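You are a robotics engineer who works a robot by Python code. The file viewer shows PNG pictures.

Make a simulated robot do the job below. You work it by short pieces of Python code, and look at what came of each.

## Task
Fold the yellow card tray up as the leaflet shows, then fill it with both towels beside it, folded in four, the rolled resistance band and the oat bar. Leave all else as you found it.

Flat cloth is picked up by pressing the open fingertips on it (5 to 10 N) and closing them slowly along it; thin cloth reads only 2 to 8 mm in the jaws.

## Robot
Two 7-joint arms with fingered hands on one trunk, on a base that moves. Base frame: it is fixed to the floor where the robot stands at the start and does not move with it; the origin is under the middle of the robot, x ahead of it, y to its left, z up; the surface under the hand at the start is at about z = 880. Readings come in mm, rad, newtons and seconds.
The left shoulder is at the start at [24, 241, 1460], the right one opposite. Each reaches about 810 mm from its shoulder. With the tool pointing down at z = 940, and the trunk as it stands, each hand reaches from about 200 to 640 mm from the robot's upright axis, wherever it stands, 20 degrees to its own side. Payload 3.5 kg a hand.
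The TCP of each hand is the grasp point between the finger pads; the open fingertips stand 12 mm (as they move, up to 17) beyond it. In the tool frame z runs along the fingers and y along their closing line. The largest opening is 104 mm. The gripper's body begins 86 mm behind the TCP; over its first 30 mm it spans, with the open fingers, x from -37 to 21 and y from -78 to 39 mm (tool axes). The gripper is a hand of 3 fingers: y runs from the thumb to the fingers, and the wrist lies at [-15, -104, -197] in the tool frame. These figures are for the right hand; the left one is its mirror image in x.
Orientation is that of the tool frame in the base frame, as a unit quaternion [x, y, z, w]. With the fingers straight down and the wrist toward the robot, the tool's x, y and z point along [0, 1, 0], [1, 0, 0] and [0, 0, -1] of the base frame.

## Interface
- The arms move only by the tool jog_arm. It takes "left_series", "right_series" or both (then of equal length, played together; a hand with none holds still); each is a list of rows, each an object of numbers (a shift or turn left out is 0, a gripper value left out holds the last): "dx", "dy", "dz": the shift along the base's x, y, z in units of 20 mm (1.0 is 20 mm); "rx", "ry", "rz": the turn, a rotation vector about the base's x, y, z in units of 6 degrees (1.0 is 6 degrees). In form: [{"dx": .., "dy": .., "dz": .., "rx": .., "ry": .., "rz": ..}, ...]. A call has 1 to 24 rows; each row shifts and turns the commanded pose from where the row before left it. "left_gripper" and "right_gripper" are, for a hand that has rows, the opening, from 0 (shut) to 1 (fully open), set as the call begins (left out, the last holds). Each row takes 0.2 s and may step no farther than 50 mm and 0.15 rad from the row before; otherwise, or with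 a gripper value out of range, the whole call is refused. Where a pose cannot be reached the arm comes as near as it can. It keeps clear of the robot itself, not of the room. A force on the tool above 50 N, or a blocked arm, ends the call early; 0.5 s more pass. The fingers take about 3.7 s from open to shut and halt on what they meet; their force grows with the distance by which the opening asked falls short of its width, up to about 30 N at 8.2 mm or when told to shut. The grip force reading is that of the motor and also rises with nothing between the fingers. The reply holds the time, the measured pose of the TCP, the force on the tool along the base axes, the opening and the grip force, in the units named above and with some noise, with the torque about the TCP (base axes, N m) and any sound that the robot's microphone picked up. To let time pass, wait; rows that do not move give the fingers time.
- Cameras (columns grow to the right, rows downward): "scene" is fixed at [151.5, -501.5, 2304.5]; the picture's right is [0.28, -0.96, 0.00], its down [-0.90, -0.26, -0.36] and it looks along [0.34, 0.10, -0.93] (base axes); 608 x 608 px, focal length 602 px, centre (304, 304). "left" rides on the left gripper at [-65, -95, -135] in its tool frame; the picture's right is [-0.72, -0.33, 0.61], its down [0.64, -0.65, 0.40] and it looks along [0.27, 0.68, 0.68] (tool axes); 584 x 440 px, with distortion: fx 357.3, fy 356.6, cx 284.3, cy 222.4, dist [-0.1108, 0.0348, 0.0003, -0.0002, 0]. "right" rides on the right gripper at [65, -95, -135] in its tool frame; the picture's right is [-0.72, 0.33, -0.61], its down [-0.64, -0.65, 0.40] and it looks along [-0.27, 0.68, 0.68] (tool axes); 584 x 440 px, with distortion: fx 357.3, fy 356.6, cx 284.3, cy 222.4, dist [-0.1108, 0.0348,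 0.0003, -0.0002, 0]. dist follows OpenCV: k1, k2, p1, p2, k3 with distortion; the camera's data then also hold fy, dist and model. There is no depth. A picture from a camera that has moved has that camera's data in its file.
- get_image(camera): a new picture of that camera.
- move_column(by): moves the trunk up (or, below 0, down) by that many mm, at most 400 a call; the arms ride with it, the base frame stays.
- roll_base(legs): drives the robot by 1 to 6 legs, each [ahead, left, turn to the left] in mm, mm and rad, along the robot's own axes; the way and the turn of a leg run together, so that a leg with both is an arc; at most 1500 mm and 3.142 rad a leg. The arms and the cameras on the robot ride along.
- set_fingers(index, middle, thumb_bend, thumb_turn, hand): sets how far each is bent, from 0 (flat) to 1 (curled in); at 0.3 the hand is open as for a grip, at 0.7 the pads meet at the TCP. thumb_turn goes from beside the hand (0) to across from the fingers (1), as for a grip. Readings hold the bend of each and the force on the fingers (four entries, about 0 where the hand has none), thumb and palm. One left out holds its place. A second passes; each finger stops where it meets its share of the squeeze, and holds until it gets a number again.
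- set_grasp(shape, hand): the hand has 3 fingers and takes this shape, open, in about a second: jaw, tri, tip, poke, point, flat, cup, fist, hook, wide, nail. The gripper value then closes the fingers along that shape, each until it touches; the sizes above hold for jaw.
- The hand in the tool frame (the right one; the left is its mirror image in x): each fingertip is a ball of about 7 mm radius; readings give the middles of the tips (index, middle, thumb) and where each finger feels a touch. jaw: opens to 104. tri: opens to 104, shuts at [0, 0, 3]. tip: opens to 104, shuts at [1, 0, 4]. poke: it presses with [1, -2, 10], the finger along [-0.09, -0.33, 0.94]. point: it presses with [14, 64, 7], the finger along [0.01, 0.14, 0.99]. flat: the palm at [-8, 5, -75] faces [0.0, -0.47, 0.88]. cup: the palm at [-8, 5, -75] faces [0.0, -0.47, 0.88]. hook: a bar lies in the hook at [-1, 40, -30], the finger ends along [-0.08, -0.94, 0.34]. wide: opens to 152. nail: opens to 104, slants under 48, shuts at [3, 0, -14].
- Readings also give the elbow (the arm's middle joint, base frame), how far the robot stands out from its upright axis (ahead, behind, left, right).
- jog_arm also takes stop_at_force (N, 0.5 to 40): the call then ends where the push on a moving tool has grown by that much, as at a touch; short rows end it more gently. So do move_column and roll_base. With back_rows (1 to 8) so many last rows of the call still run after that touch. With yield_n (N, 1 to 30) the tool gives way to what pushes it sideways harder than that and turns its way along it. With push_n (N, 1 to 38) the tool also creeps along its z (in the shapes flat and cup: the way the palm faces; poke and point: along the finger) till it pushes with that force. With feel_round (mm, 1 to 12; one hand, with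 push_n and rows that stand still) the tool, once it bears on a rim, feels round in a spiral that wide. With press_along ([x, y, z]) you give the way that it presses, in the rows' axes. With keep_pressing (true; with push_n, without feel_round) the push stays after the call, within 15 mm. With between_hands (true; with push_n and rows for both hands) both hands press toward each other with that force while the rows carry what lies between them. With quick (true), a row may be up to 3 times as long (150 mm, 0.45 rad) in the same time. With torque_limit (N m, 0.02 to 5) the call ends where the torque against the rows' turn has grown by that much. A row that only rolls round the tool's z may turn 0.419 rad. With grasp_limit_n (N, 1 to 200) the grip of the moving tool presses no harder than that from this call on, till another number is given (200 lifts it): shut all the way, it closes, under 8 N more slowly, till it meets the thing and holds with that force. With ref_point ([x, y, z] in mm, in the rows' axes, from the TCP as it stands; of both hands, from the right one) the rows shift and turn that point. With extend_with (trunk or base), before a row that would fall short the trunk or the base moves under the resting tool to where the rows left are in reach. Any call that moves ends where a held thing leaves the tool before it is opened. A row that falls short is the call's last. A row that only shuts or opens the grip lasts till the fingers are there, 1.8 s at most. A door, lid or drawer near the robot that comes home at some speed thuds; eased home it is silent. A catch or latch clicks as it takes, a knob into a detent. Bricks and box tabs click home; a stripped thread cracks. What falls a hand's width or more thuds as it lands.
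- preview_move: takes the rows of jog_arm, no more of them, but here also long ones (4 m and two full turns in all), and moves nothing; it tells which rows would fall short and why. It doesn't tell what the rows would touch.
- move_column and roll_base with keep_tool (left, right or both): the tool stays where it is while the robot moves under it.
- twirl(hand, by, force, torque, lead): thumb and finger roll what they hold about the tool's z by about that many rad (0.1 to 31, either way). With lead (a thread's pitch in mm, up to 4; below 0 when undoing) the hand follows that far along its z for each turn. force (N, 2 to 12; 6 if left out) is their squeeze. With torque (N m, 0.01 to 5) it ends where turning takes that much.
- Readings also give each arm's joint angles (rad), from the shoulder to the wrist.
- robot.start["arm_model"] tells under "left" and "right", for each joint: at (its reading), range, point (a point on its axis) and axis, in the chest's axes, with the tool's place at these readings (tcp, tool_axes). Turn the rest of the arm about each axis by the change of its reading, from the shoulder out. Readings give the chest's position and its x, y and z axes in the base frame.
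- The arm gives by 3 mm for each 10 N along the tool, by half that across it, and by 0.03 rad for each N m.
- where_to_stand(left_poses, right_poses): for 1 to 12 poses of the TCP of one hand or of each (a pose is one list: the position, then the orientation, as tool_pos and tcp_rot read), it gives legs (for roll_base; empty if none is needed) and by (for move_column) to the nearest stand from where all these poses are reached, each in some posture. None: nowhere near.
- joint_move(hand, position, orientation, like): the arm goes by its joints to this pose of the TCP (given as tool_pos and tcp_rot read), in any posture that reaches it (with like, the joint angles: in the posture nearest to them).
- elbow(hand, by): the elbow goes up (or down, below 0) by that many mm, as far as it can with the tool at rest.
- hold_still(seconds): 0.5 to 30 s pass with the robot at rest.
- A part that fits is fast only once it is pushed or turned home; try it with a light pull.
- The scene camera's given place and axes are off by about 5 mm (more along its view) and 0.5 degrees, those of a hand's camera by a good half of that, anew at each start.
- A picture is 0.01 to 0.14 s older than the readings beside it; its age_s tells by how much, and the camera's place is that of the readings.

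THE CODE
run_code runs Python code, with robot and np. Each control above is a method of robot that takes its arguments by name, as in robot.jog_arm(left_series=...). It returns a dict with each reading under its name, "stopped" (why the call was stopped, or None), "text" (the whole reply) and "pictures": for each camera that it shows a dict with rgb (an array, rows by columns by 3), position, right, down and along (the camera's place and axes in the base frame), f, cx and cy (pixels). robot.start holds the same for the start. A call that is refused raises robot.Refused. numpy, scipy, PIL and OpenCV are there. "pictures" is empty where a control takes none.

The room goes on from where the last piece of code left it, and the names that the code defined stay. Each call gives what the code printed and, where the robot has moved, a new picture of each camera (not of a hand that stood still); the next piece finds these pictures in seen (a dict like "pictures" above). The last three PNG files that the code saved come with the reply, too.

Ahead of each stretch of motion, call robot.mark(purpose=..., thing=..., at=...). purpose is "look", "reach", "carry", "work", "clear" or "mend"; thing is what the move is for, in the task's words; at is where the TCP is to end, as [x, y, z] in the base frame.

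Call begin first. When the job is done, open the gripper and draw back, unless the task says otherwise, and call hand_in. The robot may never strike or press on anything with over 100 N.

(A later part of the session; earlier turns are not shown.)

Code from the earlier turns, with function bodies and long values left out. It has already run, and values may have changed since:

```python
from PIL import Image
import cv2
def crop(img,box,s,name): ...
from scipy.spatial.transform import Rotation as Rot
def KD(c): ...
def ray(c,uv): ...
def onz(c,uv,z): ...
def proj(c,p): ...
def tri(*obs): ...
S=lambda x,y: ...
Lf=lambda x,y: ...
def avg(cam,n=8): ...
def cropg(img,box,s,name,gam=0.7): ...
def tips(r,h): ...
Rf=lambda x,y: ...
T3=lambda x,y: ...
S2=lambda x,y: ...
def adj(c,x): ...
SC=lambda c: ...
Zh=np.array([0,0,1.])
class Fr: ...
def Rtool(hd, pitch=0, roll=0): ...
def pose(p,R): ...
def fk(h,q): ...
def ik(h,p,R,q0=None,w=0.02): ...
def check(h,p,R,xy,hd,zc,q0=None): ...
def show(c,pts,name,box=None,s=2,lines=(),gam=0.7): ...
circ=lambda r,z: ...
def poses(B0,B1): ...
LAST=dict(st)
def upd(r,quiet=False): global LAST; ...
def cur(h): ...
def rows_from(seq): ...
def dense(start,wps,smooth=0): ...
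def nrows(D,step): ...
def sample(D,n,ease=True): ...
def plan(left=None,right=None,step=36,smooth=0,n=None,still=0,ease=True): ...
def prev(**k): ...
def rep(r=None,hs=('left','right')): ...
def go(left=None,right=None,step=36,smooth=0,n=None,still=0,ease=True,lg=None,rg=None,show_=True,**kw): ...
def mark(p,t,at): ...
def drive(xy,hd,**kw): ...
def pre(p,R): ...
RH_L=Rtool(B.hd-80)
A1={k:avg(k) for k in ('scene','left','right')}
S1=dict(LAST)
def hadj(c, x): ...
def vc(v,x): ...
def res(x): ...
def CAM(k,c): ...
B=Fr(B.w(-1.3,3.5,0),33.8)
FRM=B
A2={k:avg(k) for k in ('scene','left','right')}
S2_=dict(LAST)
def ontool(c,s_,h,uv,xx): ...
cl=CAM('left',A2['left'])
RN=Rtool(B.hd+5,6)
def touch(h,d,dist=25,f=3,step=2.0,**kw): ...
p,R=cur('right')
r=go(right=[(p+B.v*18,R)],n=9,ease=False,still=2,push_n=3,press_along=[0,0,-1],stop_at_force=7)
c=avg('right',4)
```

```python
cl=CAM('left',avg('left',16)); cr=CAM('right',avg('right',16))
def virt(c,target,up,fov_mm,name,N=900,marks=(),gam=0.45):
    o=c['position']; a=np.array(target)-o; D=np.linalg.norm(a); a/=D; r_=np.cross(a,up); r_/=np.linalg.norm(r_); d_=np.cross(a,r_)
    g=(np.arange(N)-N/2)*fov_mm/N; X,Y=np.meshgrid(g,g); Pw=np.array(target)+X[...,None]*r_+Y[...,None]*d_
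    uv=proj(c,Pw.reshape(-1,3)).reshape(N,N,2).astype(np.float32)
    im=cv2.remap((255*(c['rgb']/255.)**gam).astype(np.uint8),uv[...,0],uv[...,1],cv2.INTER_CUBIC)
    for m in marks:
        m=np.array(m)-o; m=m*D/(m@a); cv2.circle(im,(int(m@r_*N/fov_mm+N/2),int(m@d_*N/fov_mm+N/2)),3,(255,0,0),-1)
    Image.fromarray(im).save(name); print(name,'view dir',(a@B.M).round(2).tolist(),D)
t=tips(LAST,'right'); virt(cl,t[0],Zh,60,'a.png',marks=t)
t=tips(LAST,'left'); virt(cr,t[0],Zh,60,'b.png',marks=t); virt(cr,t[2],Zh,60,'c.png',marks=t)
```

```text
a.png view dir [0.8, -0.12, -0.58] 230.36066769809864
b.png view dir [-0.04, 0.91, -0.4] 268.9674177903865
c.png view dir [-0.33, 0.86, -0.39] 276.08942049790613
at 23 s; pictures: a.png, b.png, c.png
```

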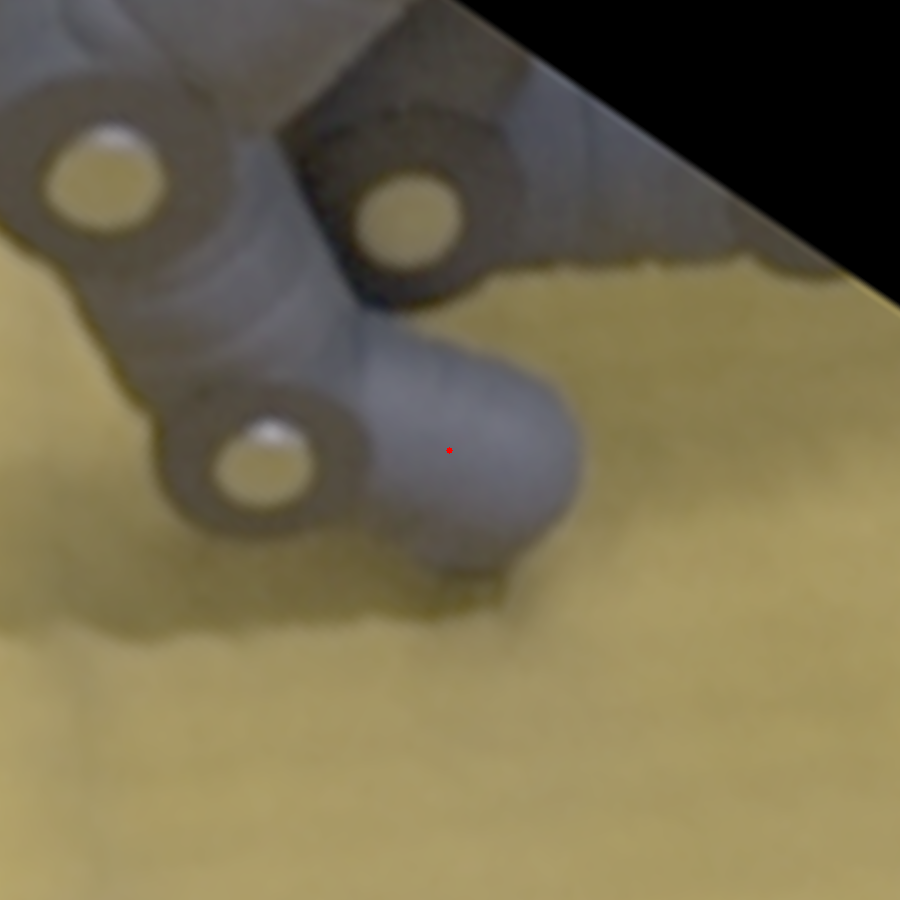

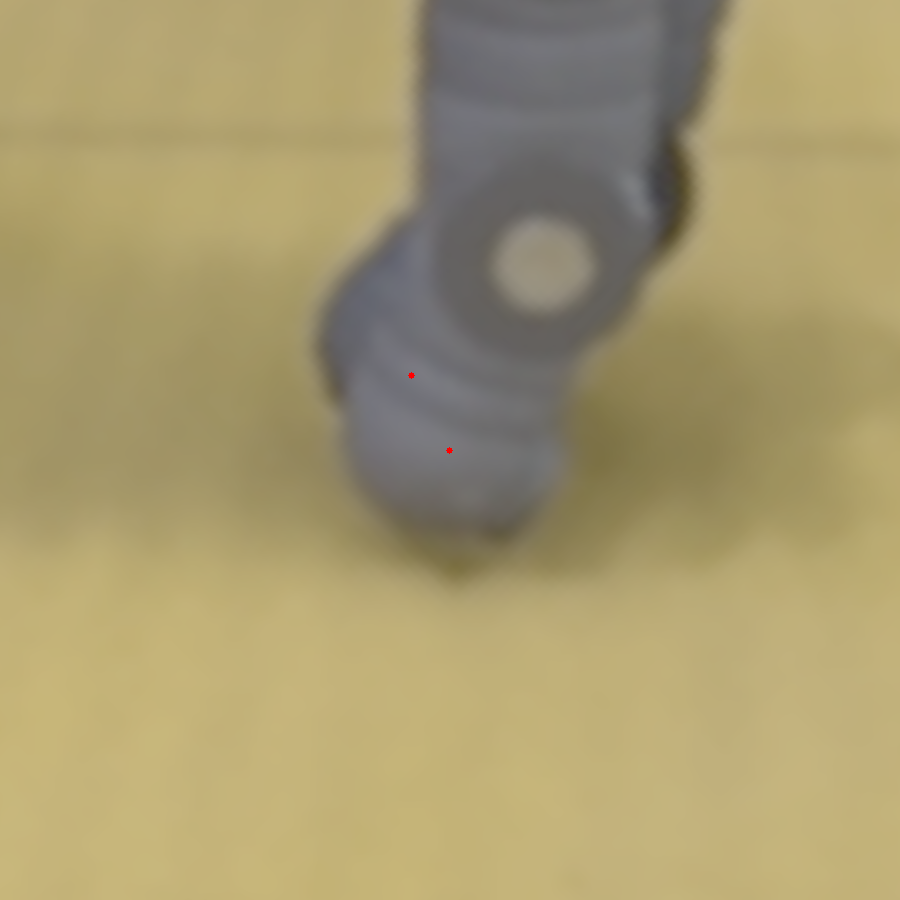

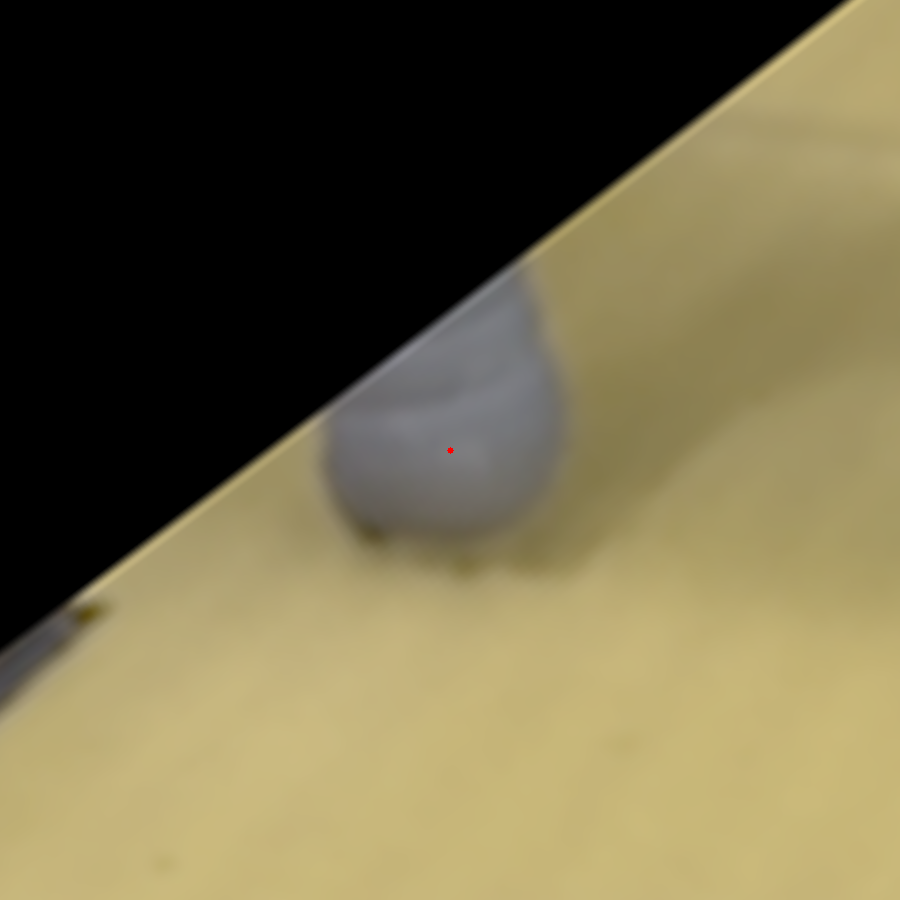

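```python
def tch(h):
    l=[a for a in LAST['text'].split('\n') if a.startswith(h+'_touch')]; print(l,LAST[h+'_fingertips'],B.l(tips(LAST,h)).tolist().__repr__()[:0]); print(FRM.l(tips(LAST,h)))
p,R=cur('right')
rows=[{'dx':0.}]*4+[{'dz':0.05}]*4+[{'dz':0.1}]*5
r=upd(robot.jog_arm(right_series=rows,push_n=4.5,press_along=[float(a) for a in B.v])); rep(r); tch('right')
c=avg('right',4); show(CAM('right',c),tips(LAST,'right'),'b.png',(0,100,480,440),3,[[B.w(-115,-159.5,0),B.w(115,-159.5,0)],[B.w(-115,-83.3,0),B.w(115,-83.3,0)]],gam=0.5)
```

```text
> right joints allow a turn about the tool's z of: [0.698, -4.189]
left t 26.1 pos [-54.3  -1.4  11.6] F [-1.7  0.5 11.7] gap 59.9 grip 0.3 ff [3.2, 0.7, 0.0, 0.0, 7.9, 0.0] elb [ 59.4  38.4 199. ]
right t 26.1 pos [  54.8 -126.8    8. ] F [ 0.4  0.1 -0.3] gap 41.2 grip 0.0 ff [0.0, 0.1, 0.0, 0.0, 0.1, 0.1] elb [697.  139.6 139. ]
[] [[0.8, 28.3, -14.3], [-8.0, -3.4, -46.8], [1.4, -29.5, -14.5]] 
[[  51.7 -100.2   25. ]
 [  63.7 -134.    54.2]
 [  56.2 -157.6   19.6]]
at 26 s; pictures: scene, right, left, b.png
```

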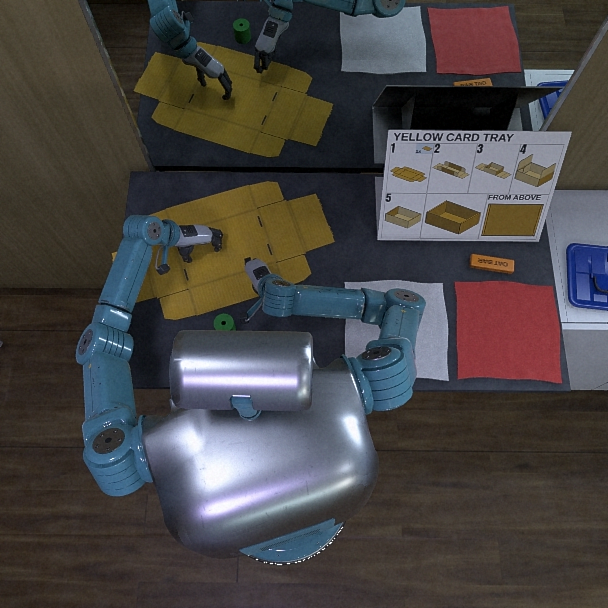

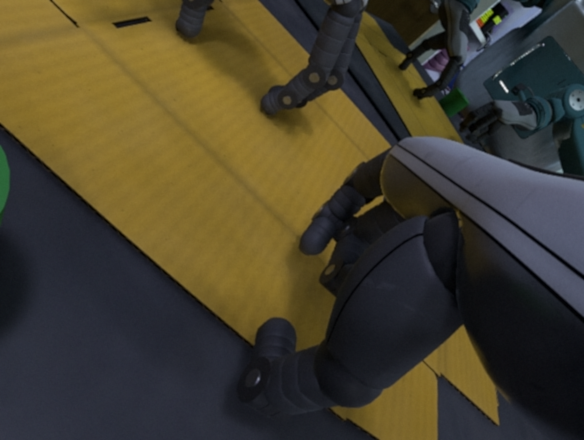

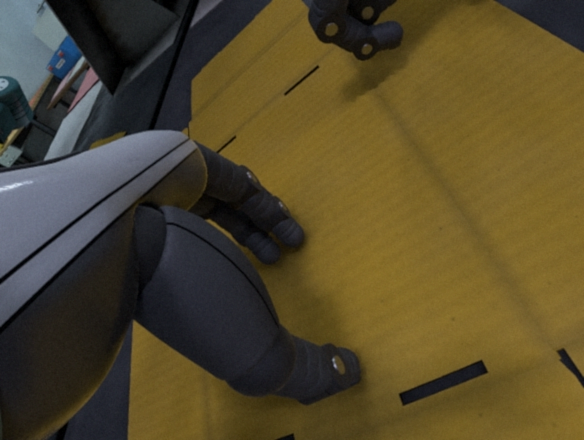

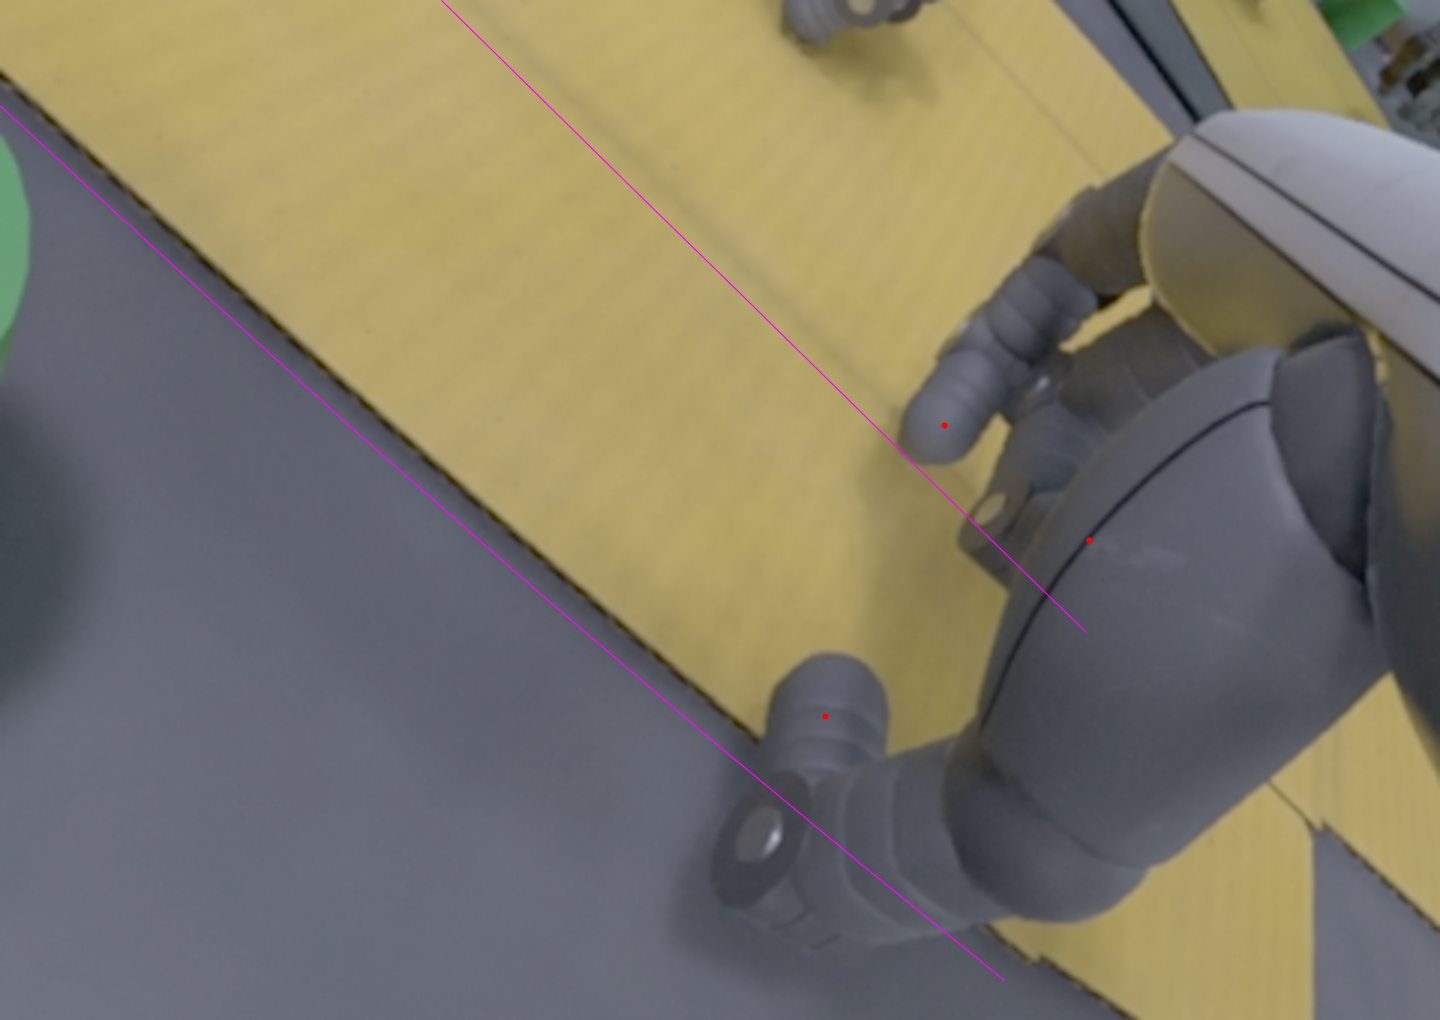

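```python
mark('mend','near long wall of the tray',B.w(5,-135,-8))
r=upd(robot.jog_arm(left_series=[{'dx':0.}]*5,push_n=20,keep_pressing=True)); rep(r,['left']); tch('left')
RN=Rtool(B.hd+1,13)
def at_tip(p,R,t): return (np.array(p)-R@np.array(t),R)
th=[0.6,-28.8,-14.7]
r=go(right=[at_tip(B.w(25,-170,19),RN,th),at_tip(B.w(5,-170,11),RN,th)],step=16,smooth=8)
r=touch('right',-Zh,10,3,step=1.2); tch('right')
c=CAM('right',avg('right',4)); show(c,tips(LAST,'right'),'b.png',(0,100,480,440),3,[[B.w(-115,-159.5,0),B.w(115,-159.5,0)],[B.w(-115,-83.3,0),B.w(115,-83.3,0)]],gam=0.5)
```

```text
> left joints allow a turn about the tool's z of: [0.349, -2.618]
left t 27.3 pos [-53.4  -1.1  11.4] F [-2.  -0.2 20.5] gap 59.9 grip 0.5 ff [6.8, 1.5, 0.0, 0.0, 12.2, 0.1] elb [ 60.6  39.1 199. ]
['left_touch: [[-9.8, 37.5, 11.0], [7.4, 36.8, 10.7], [-3.8, -44.0, 11.0]]'] [[-6.0, 35.7, 3.2], [11.4, 37.5, 2.9], [0.1, -40.1, 3.4]] 
[[-17.2  -0.9   8.4]
 [-18.5  16.6   8.7]
 [-92.9  -8.    7.8]]
  > right joints allow a turn about the tool's z of: [0.873, -4.712]
right t 29.6 pos [   5.6 -136.9    2.6] F [1.  0.2 0.4] gap 41.2 grip 0.2 ff [0.0, 0.0, 0.0, 0.1, 0.1, 0.0] elb [650.9 120.5 112. ]
STOP stopped in row 7 (right hand): the force on the tool changed by as much as was asked; the commanded pose now lies on the row's line, as far along as the tool got
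  > right joints allow a turn about the tool's z of: [0.873, -4.712]
  > stopped in row 7 (right hand): the force on the tool changed by as much as was asked; the commanded pose now lies on the row's line, as far along as the tool got
right t 31.5 pos [   5.2 -137.7   -2.1] F [0.7 0.1 2. ] gap 41.2 grip 0.0 ff [0.0, 0.0, 0.0, 0.0, 1.5, 0.0] elb [651.6 119.3 111. ]
['right_touch: [-, -, [-0.4, -52.3, -12.5]]'] [[0.8, 28.3, -14.3], [-8.0, -3.4, -46.8], [1.1, -28.3, -14.8]] 
[[   4.  -113.3   18.2]
 [  13.6 -151.3   42.7]
 [   4.7 -168.6    6. ]]
at 32 s; pictures: scene, right, b.png
```

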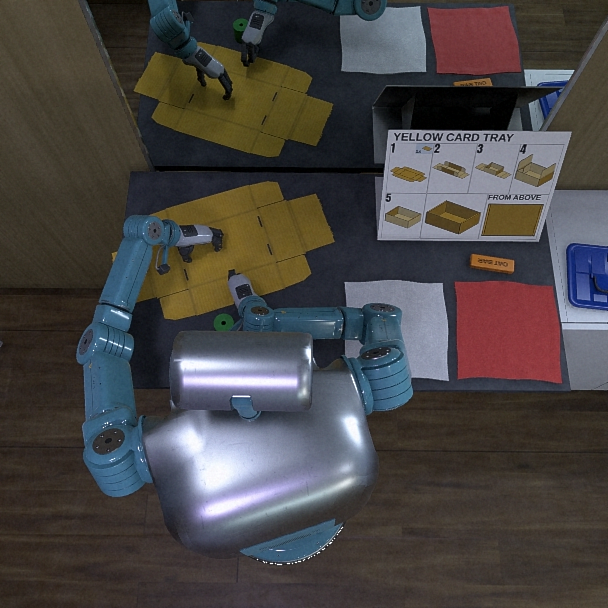

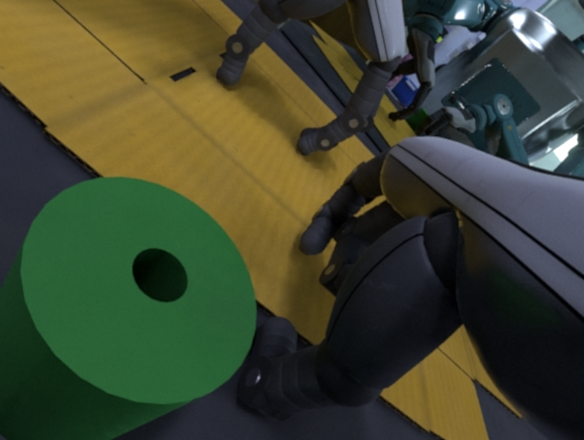

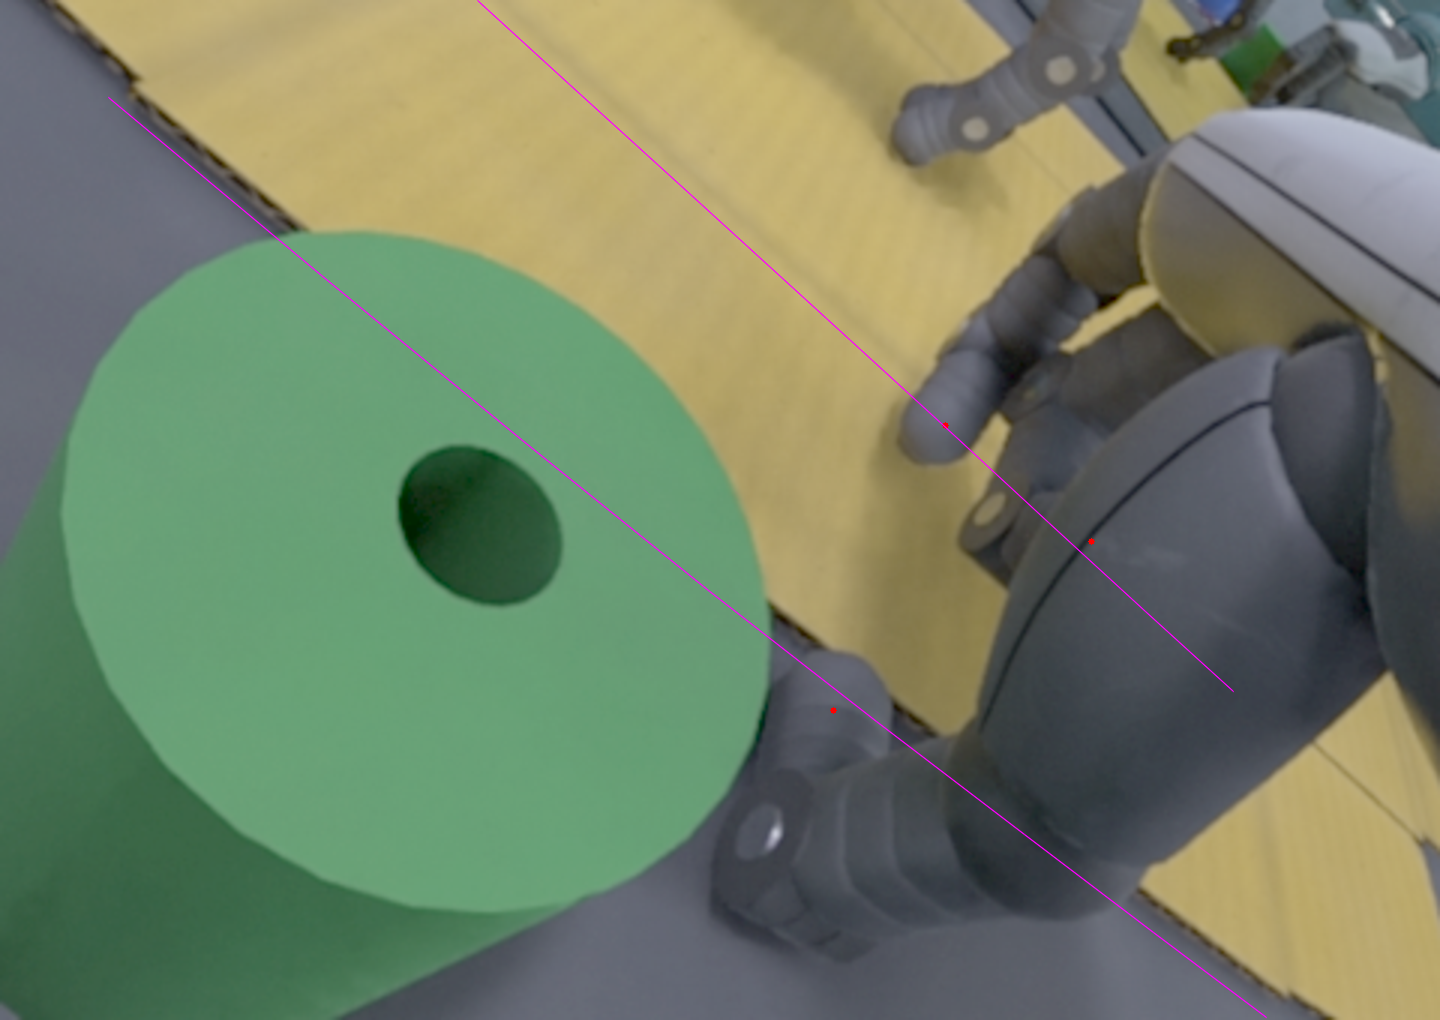

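```python
mark('work','near long wall of the tray',B.w(5,-125,-2))
p,R=cur('right')
r=go(right=[(p+B.v*13,R)],n=10,ease=False,still=3,stop_at_force=9)
tch('right'); rep(r,['left'])
c=CAM('right',avg('right',4)); show(c,tips(LAST,'right'),'b.png',(0,100,480,440),3,[[B.w(-115,-159.5,0),B.w(115,-159.5,0)],[B.w(-115,-83.3,0),B.w(115,-83.3,0)]],gam=0.5)
```

```text
STOP stopped in row 11 (right hand): the force on the tool changed by as much as was asked; the commanded pose now lies on the row's line, as far along as the tool got
  > right joints allow a turn about the tool's z of: [0.873, -4.538]
  > stopped in row 11 (right hand): the force on the tool changed by as much as was asked; the commanded pose now lies on the row's line, as far along as the tool got
right t 34.2 pos [   5.4 -129.8   -2.5] F [ 1.2 -3.8  1. ] gap 41.4 grip 0.0 ff [0.1, 0.0, 0.0, 0.0, 4.9, 0.0] elb [649.  121.1 112. ]
['right_touch: [-, -, [-3.2, -24.4, -7.0]]'] [[0.8, 28.3, -14.3], [-8.0, -3.4, -46.8], [1.1, -28.3, -14.8]] 
[[   4.1 -105.3   17.6]
 [  13.7 -143.1   42.5]
 [   5.  -160.7    5.9]]
STOP stopped in row 11 (right hand): the force on the tool changed by as much as was asked; the commanded pose now lies on the row's line, as far along as the tool got
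  > right joints allow a turn about the tool's z of: [0.873, -4.538]
  > stopped in row 11 (right hand): the force on the tool changed by as much as was asked; the commanded pose now lies on the row's line, as far along as the tool got
left t 34.2 pos [-53.4  -0.4  11.3] F [-1.7  2.1 19.2] gap 60.2 grip 0.1 ff [6.0, 1.2, 0.0, 0.1, 12.2, 0.0] elb [ 60.6  39.1 199. ]
at 34 s; pictures: scene, right, b.png
```

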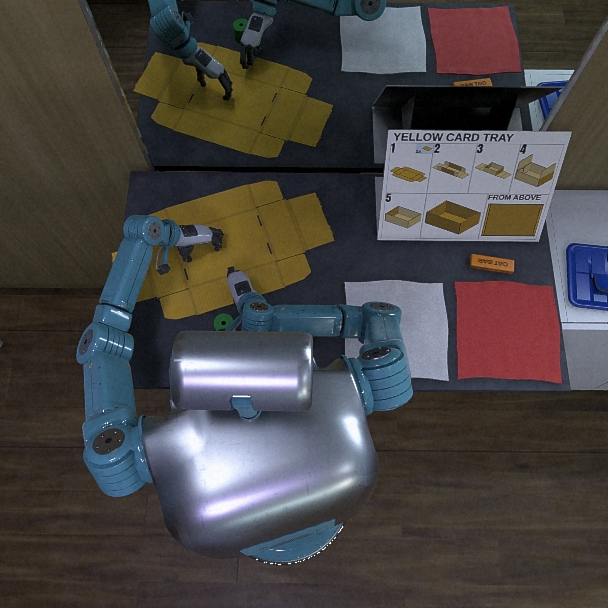

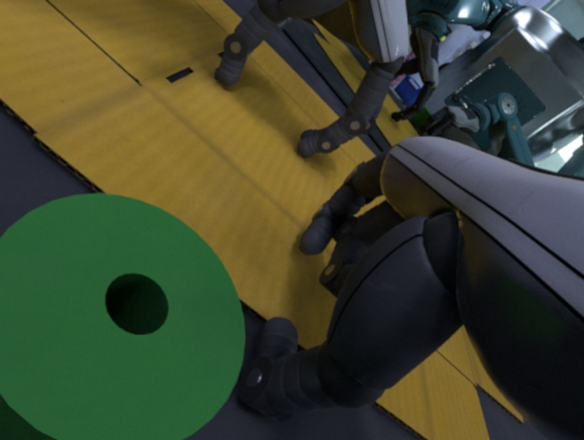

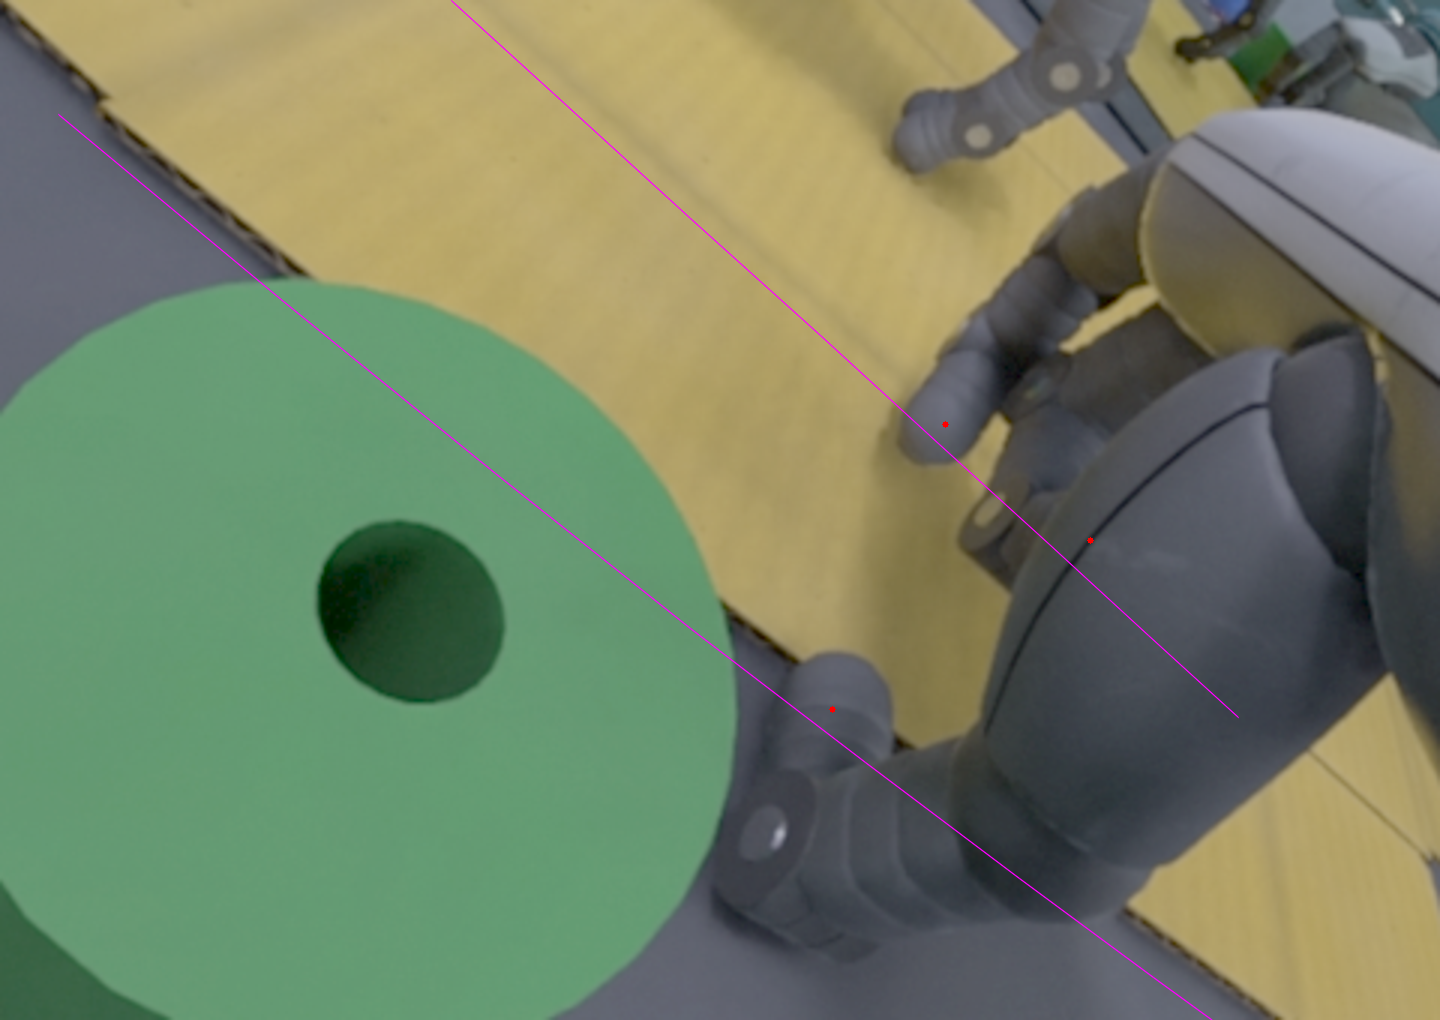

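```python
def jog(h,*steps,still=0,fr=None,**kw):
    fr=fr or FRM; rows=[]
    for s in steps:
        d=np.array(s[:3],float)@fr.M.T/20; w=(np.array(s[3:6],float)@fr.M.T/6 if len(s)>3 else np.zeros(3))
        rows.append(dict(dx=float(d[0]),dy=float(d[1]),dz=float(d[2]),rx=float(w[0]),ry=float(w[1]),rz=float(w[2])))
    r=upd(robot.jog_arm(**{h+'_series':rows+[{'dx':0.}]*still},**kw)); rep(r,[h]); tch(h); return r
r=jog('right',(0,0.8,0),(0,0.3,0.7),(0,0.2,0.8),(0,0.2,1),still=3); rep(r,['left'])
c=CAM('right',avg('right',4)); show(c,tips(LAST,'right'),'b.png',(0,100,480,440),3,[[B.w(-115,-159.5,0),B.w(115,-159.5,0)],[B.w(-115,-83.3,0),B.w(115,-83.3,0)]],gam=0.5)
```

```text
> right joints allow a turn about the tool's z of: [0.873, -4.538]
right t 35.9 pos [   5.9 -129.2   -0.5] F [ 2.1 -4.8 -0.9] gap 41.4 grip 0.1 ff [0.0, 0.1, 0.0, 0.0, 5.4, 0.0] elb [649.3 122.1 113. ]
['right_touch: [-, -, [-1.9, -23.8, -6.7]]'] [[0.8, 28.3, -14.3], [-8.0, -3.4, -46.8], [1.3, -28.8, -14.8]] 
[[   4.6 -104.7   19.6]
 [  14.2 -142.5   44.5]
 [   5.3 -160.6    7.8]]
  > right joints allow a turn about the tool's z of: [0.873, -4.538]
left t 35.9 pos [-53.4  -0.4  11.3] F [-1.5  2.4 19.2] gap 60.2 grip 0.5 ff [6.2, 1.3, 0.1, 0.0, 12.0, 0.1] elb [ 60.6  39.1 199. ]
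at 36 s; pictures: scene, b.png
```

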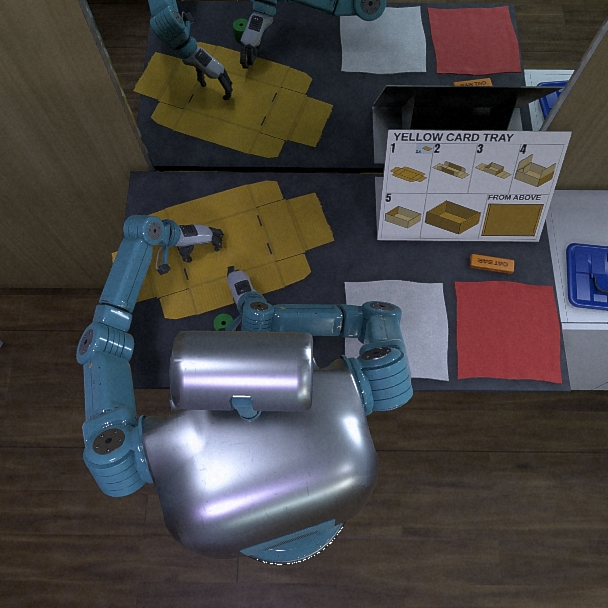

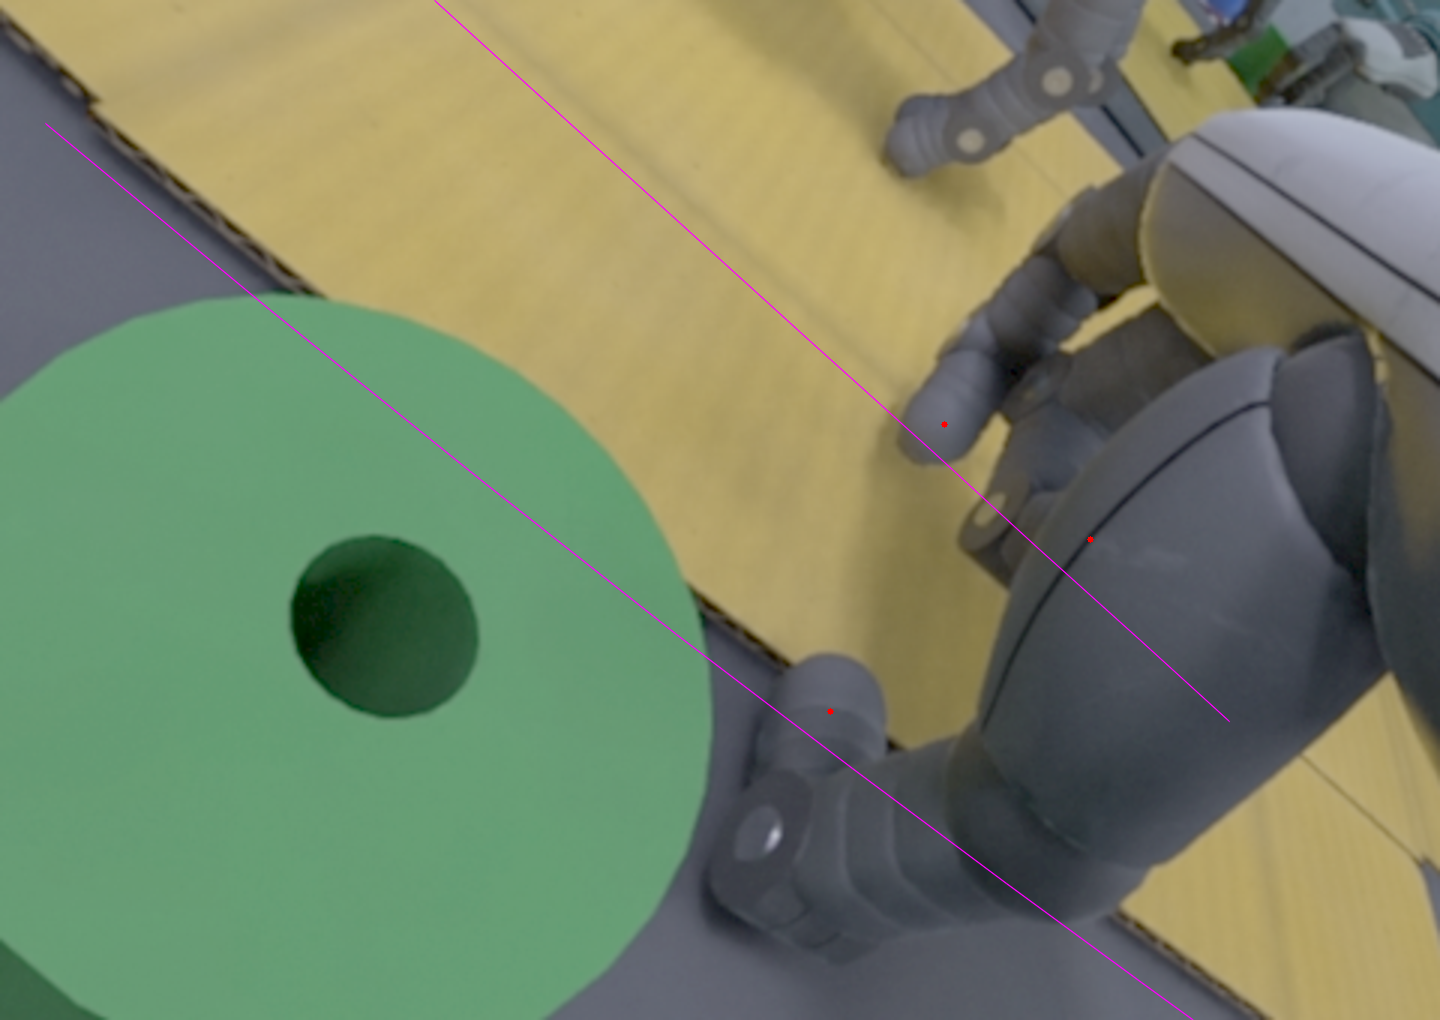

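```python
def arcsteps(t0,t1,n,r0=76,extra=0):
    th=np.radians(np.linspace(t0,t1,n+1)); rr=r0-np.linspace(0,extra,n+1)
    P_=np.stack([0*th,-rr*np.cos(th),rr*np.sin(th)],1); return np.diff(P_,axis=0)
r=jog('right',*arcsteps(1.4,9,5,extra=1.2),still=2); rep(r,['left'])
```

```text
> right joints allow a turn about the tool's z of: [0.873, -4.538]
right t 37.4 pos [   6.6 -127.7    8. ] F [ 4.7 -7.9 -1.9] gap 41.7 grip 0.0 ff [0.1, 0.0, 0.1, 0.0, 8.4, 0.0] elb [647.9 124.4 115. ]
['right_touch: [-, -, [0.8, -23.9, -7.5]]'] [[0.8, 28.3, -14.3], [-8.0, -3.4, -46.8], [4.5, -28.9, -15.2]] 
[[   5.2 -103.1   28. ]
 [  14.8 -140.8   53. ]
 [   2.8 -159.2   16.6]]
  > right joints allow a turn about the tool's z of: [0.873, -4.538]
left t 37.4 pos [-53.4  -0.1  11.3] F [-2.   3.4 18.9] gap 60.2 grip 0.5 ff [6.1, 1.0, 0.0, 0.0, 11.6, 0.1] elb [ 60.6  39.1 199. ]
at 37 s; pictures: scene, right
```

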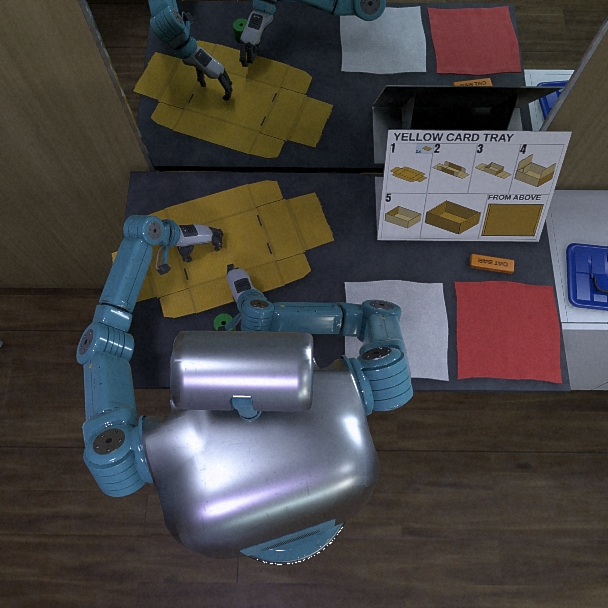

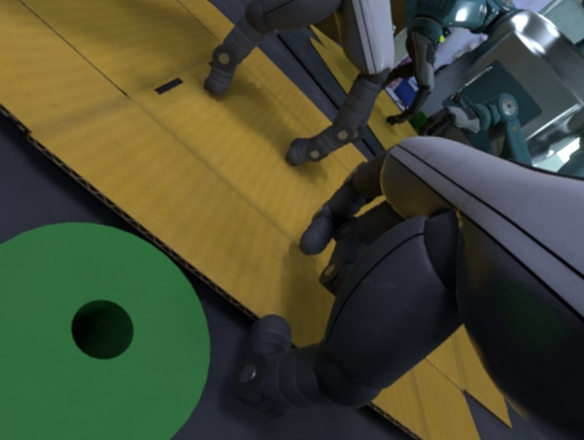

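```python
r=jog('right',*arcsteps(8.5,28,7,extra=0),still=2); rep(r,['left'])
if LAST['right_finger forces'][4]>2:
    r=jog('right',*arcsteps(28,52,7,extra=0),still=2); rep(r,['left'])
```

```text
> right joints allow a turn about the tool's z of: [0.873, -4.538]
right t 39.3 pos [   5.5 -116.7   34.9] F [ 0.4 -0.  -0.2] gap 42.0 grip 0.2 ff [0.1, 0.0, 0.0, 0.0, 0.0, 0.0] elb [639.3 134.3 122. ]
[] [[0.8, 28.3, -14.3], [-8.0, -3.4, -46.8], [0.7, -28.8, -15.1]] 
[[   4.3  -92.2   55. ]
 [  13.8 -130.1   79.8]
 [   5.4 -148.1   43.4]]
  > right joints allow a turn about the tool's z of: [0.873, -4.538]
left t 39.3 pos [-53.5  -0.   11.3] F [-1.8  2.5 19.7] gap 60.2 grip 0.7 ff [6.0, 1.3, 0.0, 0.0, 12.1, 0.0] elb [ 60.6  39.1 199. ]
at 39 s; pictures: scene, right
```

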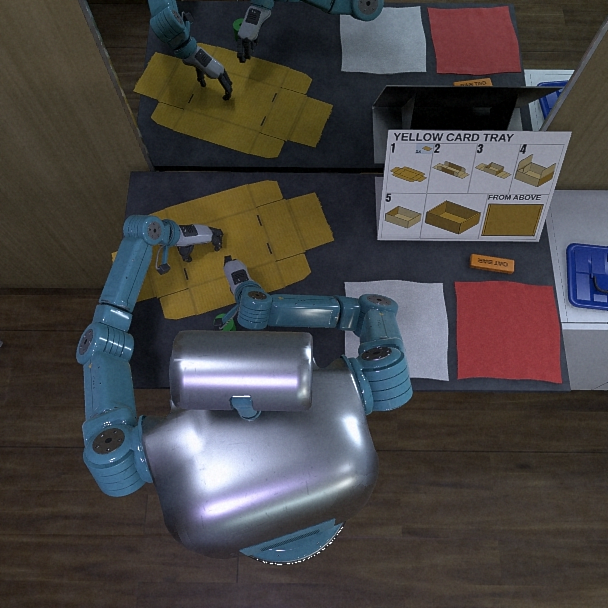

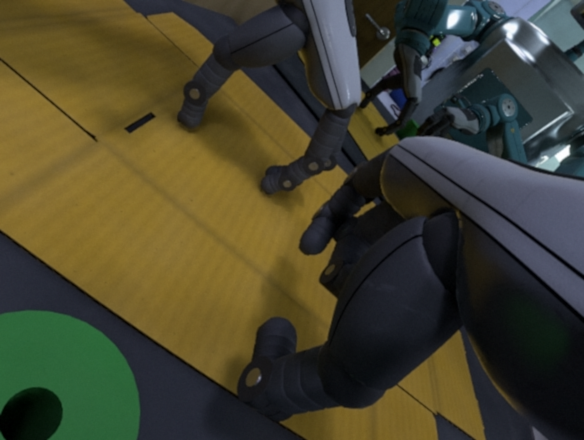

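```python
# model of the blank; angles in deg: N,F long walls; ears; L,R ends (outer, roll1, roll2)
HW,HL,WH,EO,RO,IN=83.4,116.7,76.2,78.5,8,75
def model(F_,N=0,Fa=0,ears=(0,0,0,0),L=(0,0,0),R=(0,0,0),z=0):
    ls=[[(-HL,-HW,z),(HL,-HW,z),(HL,HW,z),(-HL,HW,z),(-HL,-HW,z)]]
    for su in(-1,1):
        for sv in(-1,1): ls.append([(su*111.6,sv*27,z),(su*111.6,sv*59,z)])
    for j,(sv,a) in enumerate(((-1,N),(1,Fa))):
        a=np.radians(a); e=np.array([0,sv*np.cos(a),np.sin(a)]); nn=np.array([0,-sv*np.sin(a),np.cos(a)]); o=np.array([0,sv*HW,z]); U=np.array([1.,0,0])
        ls.append([o-115.5*U,o-115.5*U+WH*e,o+115.5*U+WH*e,o+115.5*U])
        for i,su in enumerate((-1,1)):
            b=np.radians(ears[2*j+i]); d=su*U*np.cos(b)+nn*np.sin(b); q=o+su*115.5*U
            ls.append([q+2*e,q+2*e+76.5*d,q+58*e+76.5*d,q+71*e+56*d,q+74.5*e])
    for su,an in((-1,L),(1,R)):
        p=np.array([su*HL,0,z]); a=0; V=np.array([0,1.,0])
        for ln,w,da in zip((EO,RO,IN),(83,77,76.5),an):
            a+=np.radians(da); q=p+ln*np.array([su*np.cos(a),0,np.sin(a)]); ls.append([p-w*V,q-w*V,q+w*V,p+w*V]); p=q
    return [F_.w(np.array(l,float)) for l in ls]
cr=CAM('right',avg('right',6)); cl=CAM('left',avg('left',6)); cs=CAM('scene',avg('scene',6))
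B2=Fr(B.w(0,4.5,0),B.hd+1.0)
show(cr,[],'a.png',None,3,model(B2),gam=0.5); show(cl,[],'b.png',(140,0,584,440),3,model(B2),gam=0.5); show(cs,[],'c.png',(100,160,350,340),6,model(B2),gam=0.5)
```

```text
at 39 s; pictures: a.png, b.png, c.png
```

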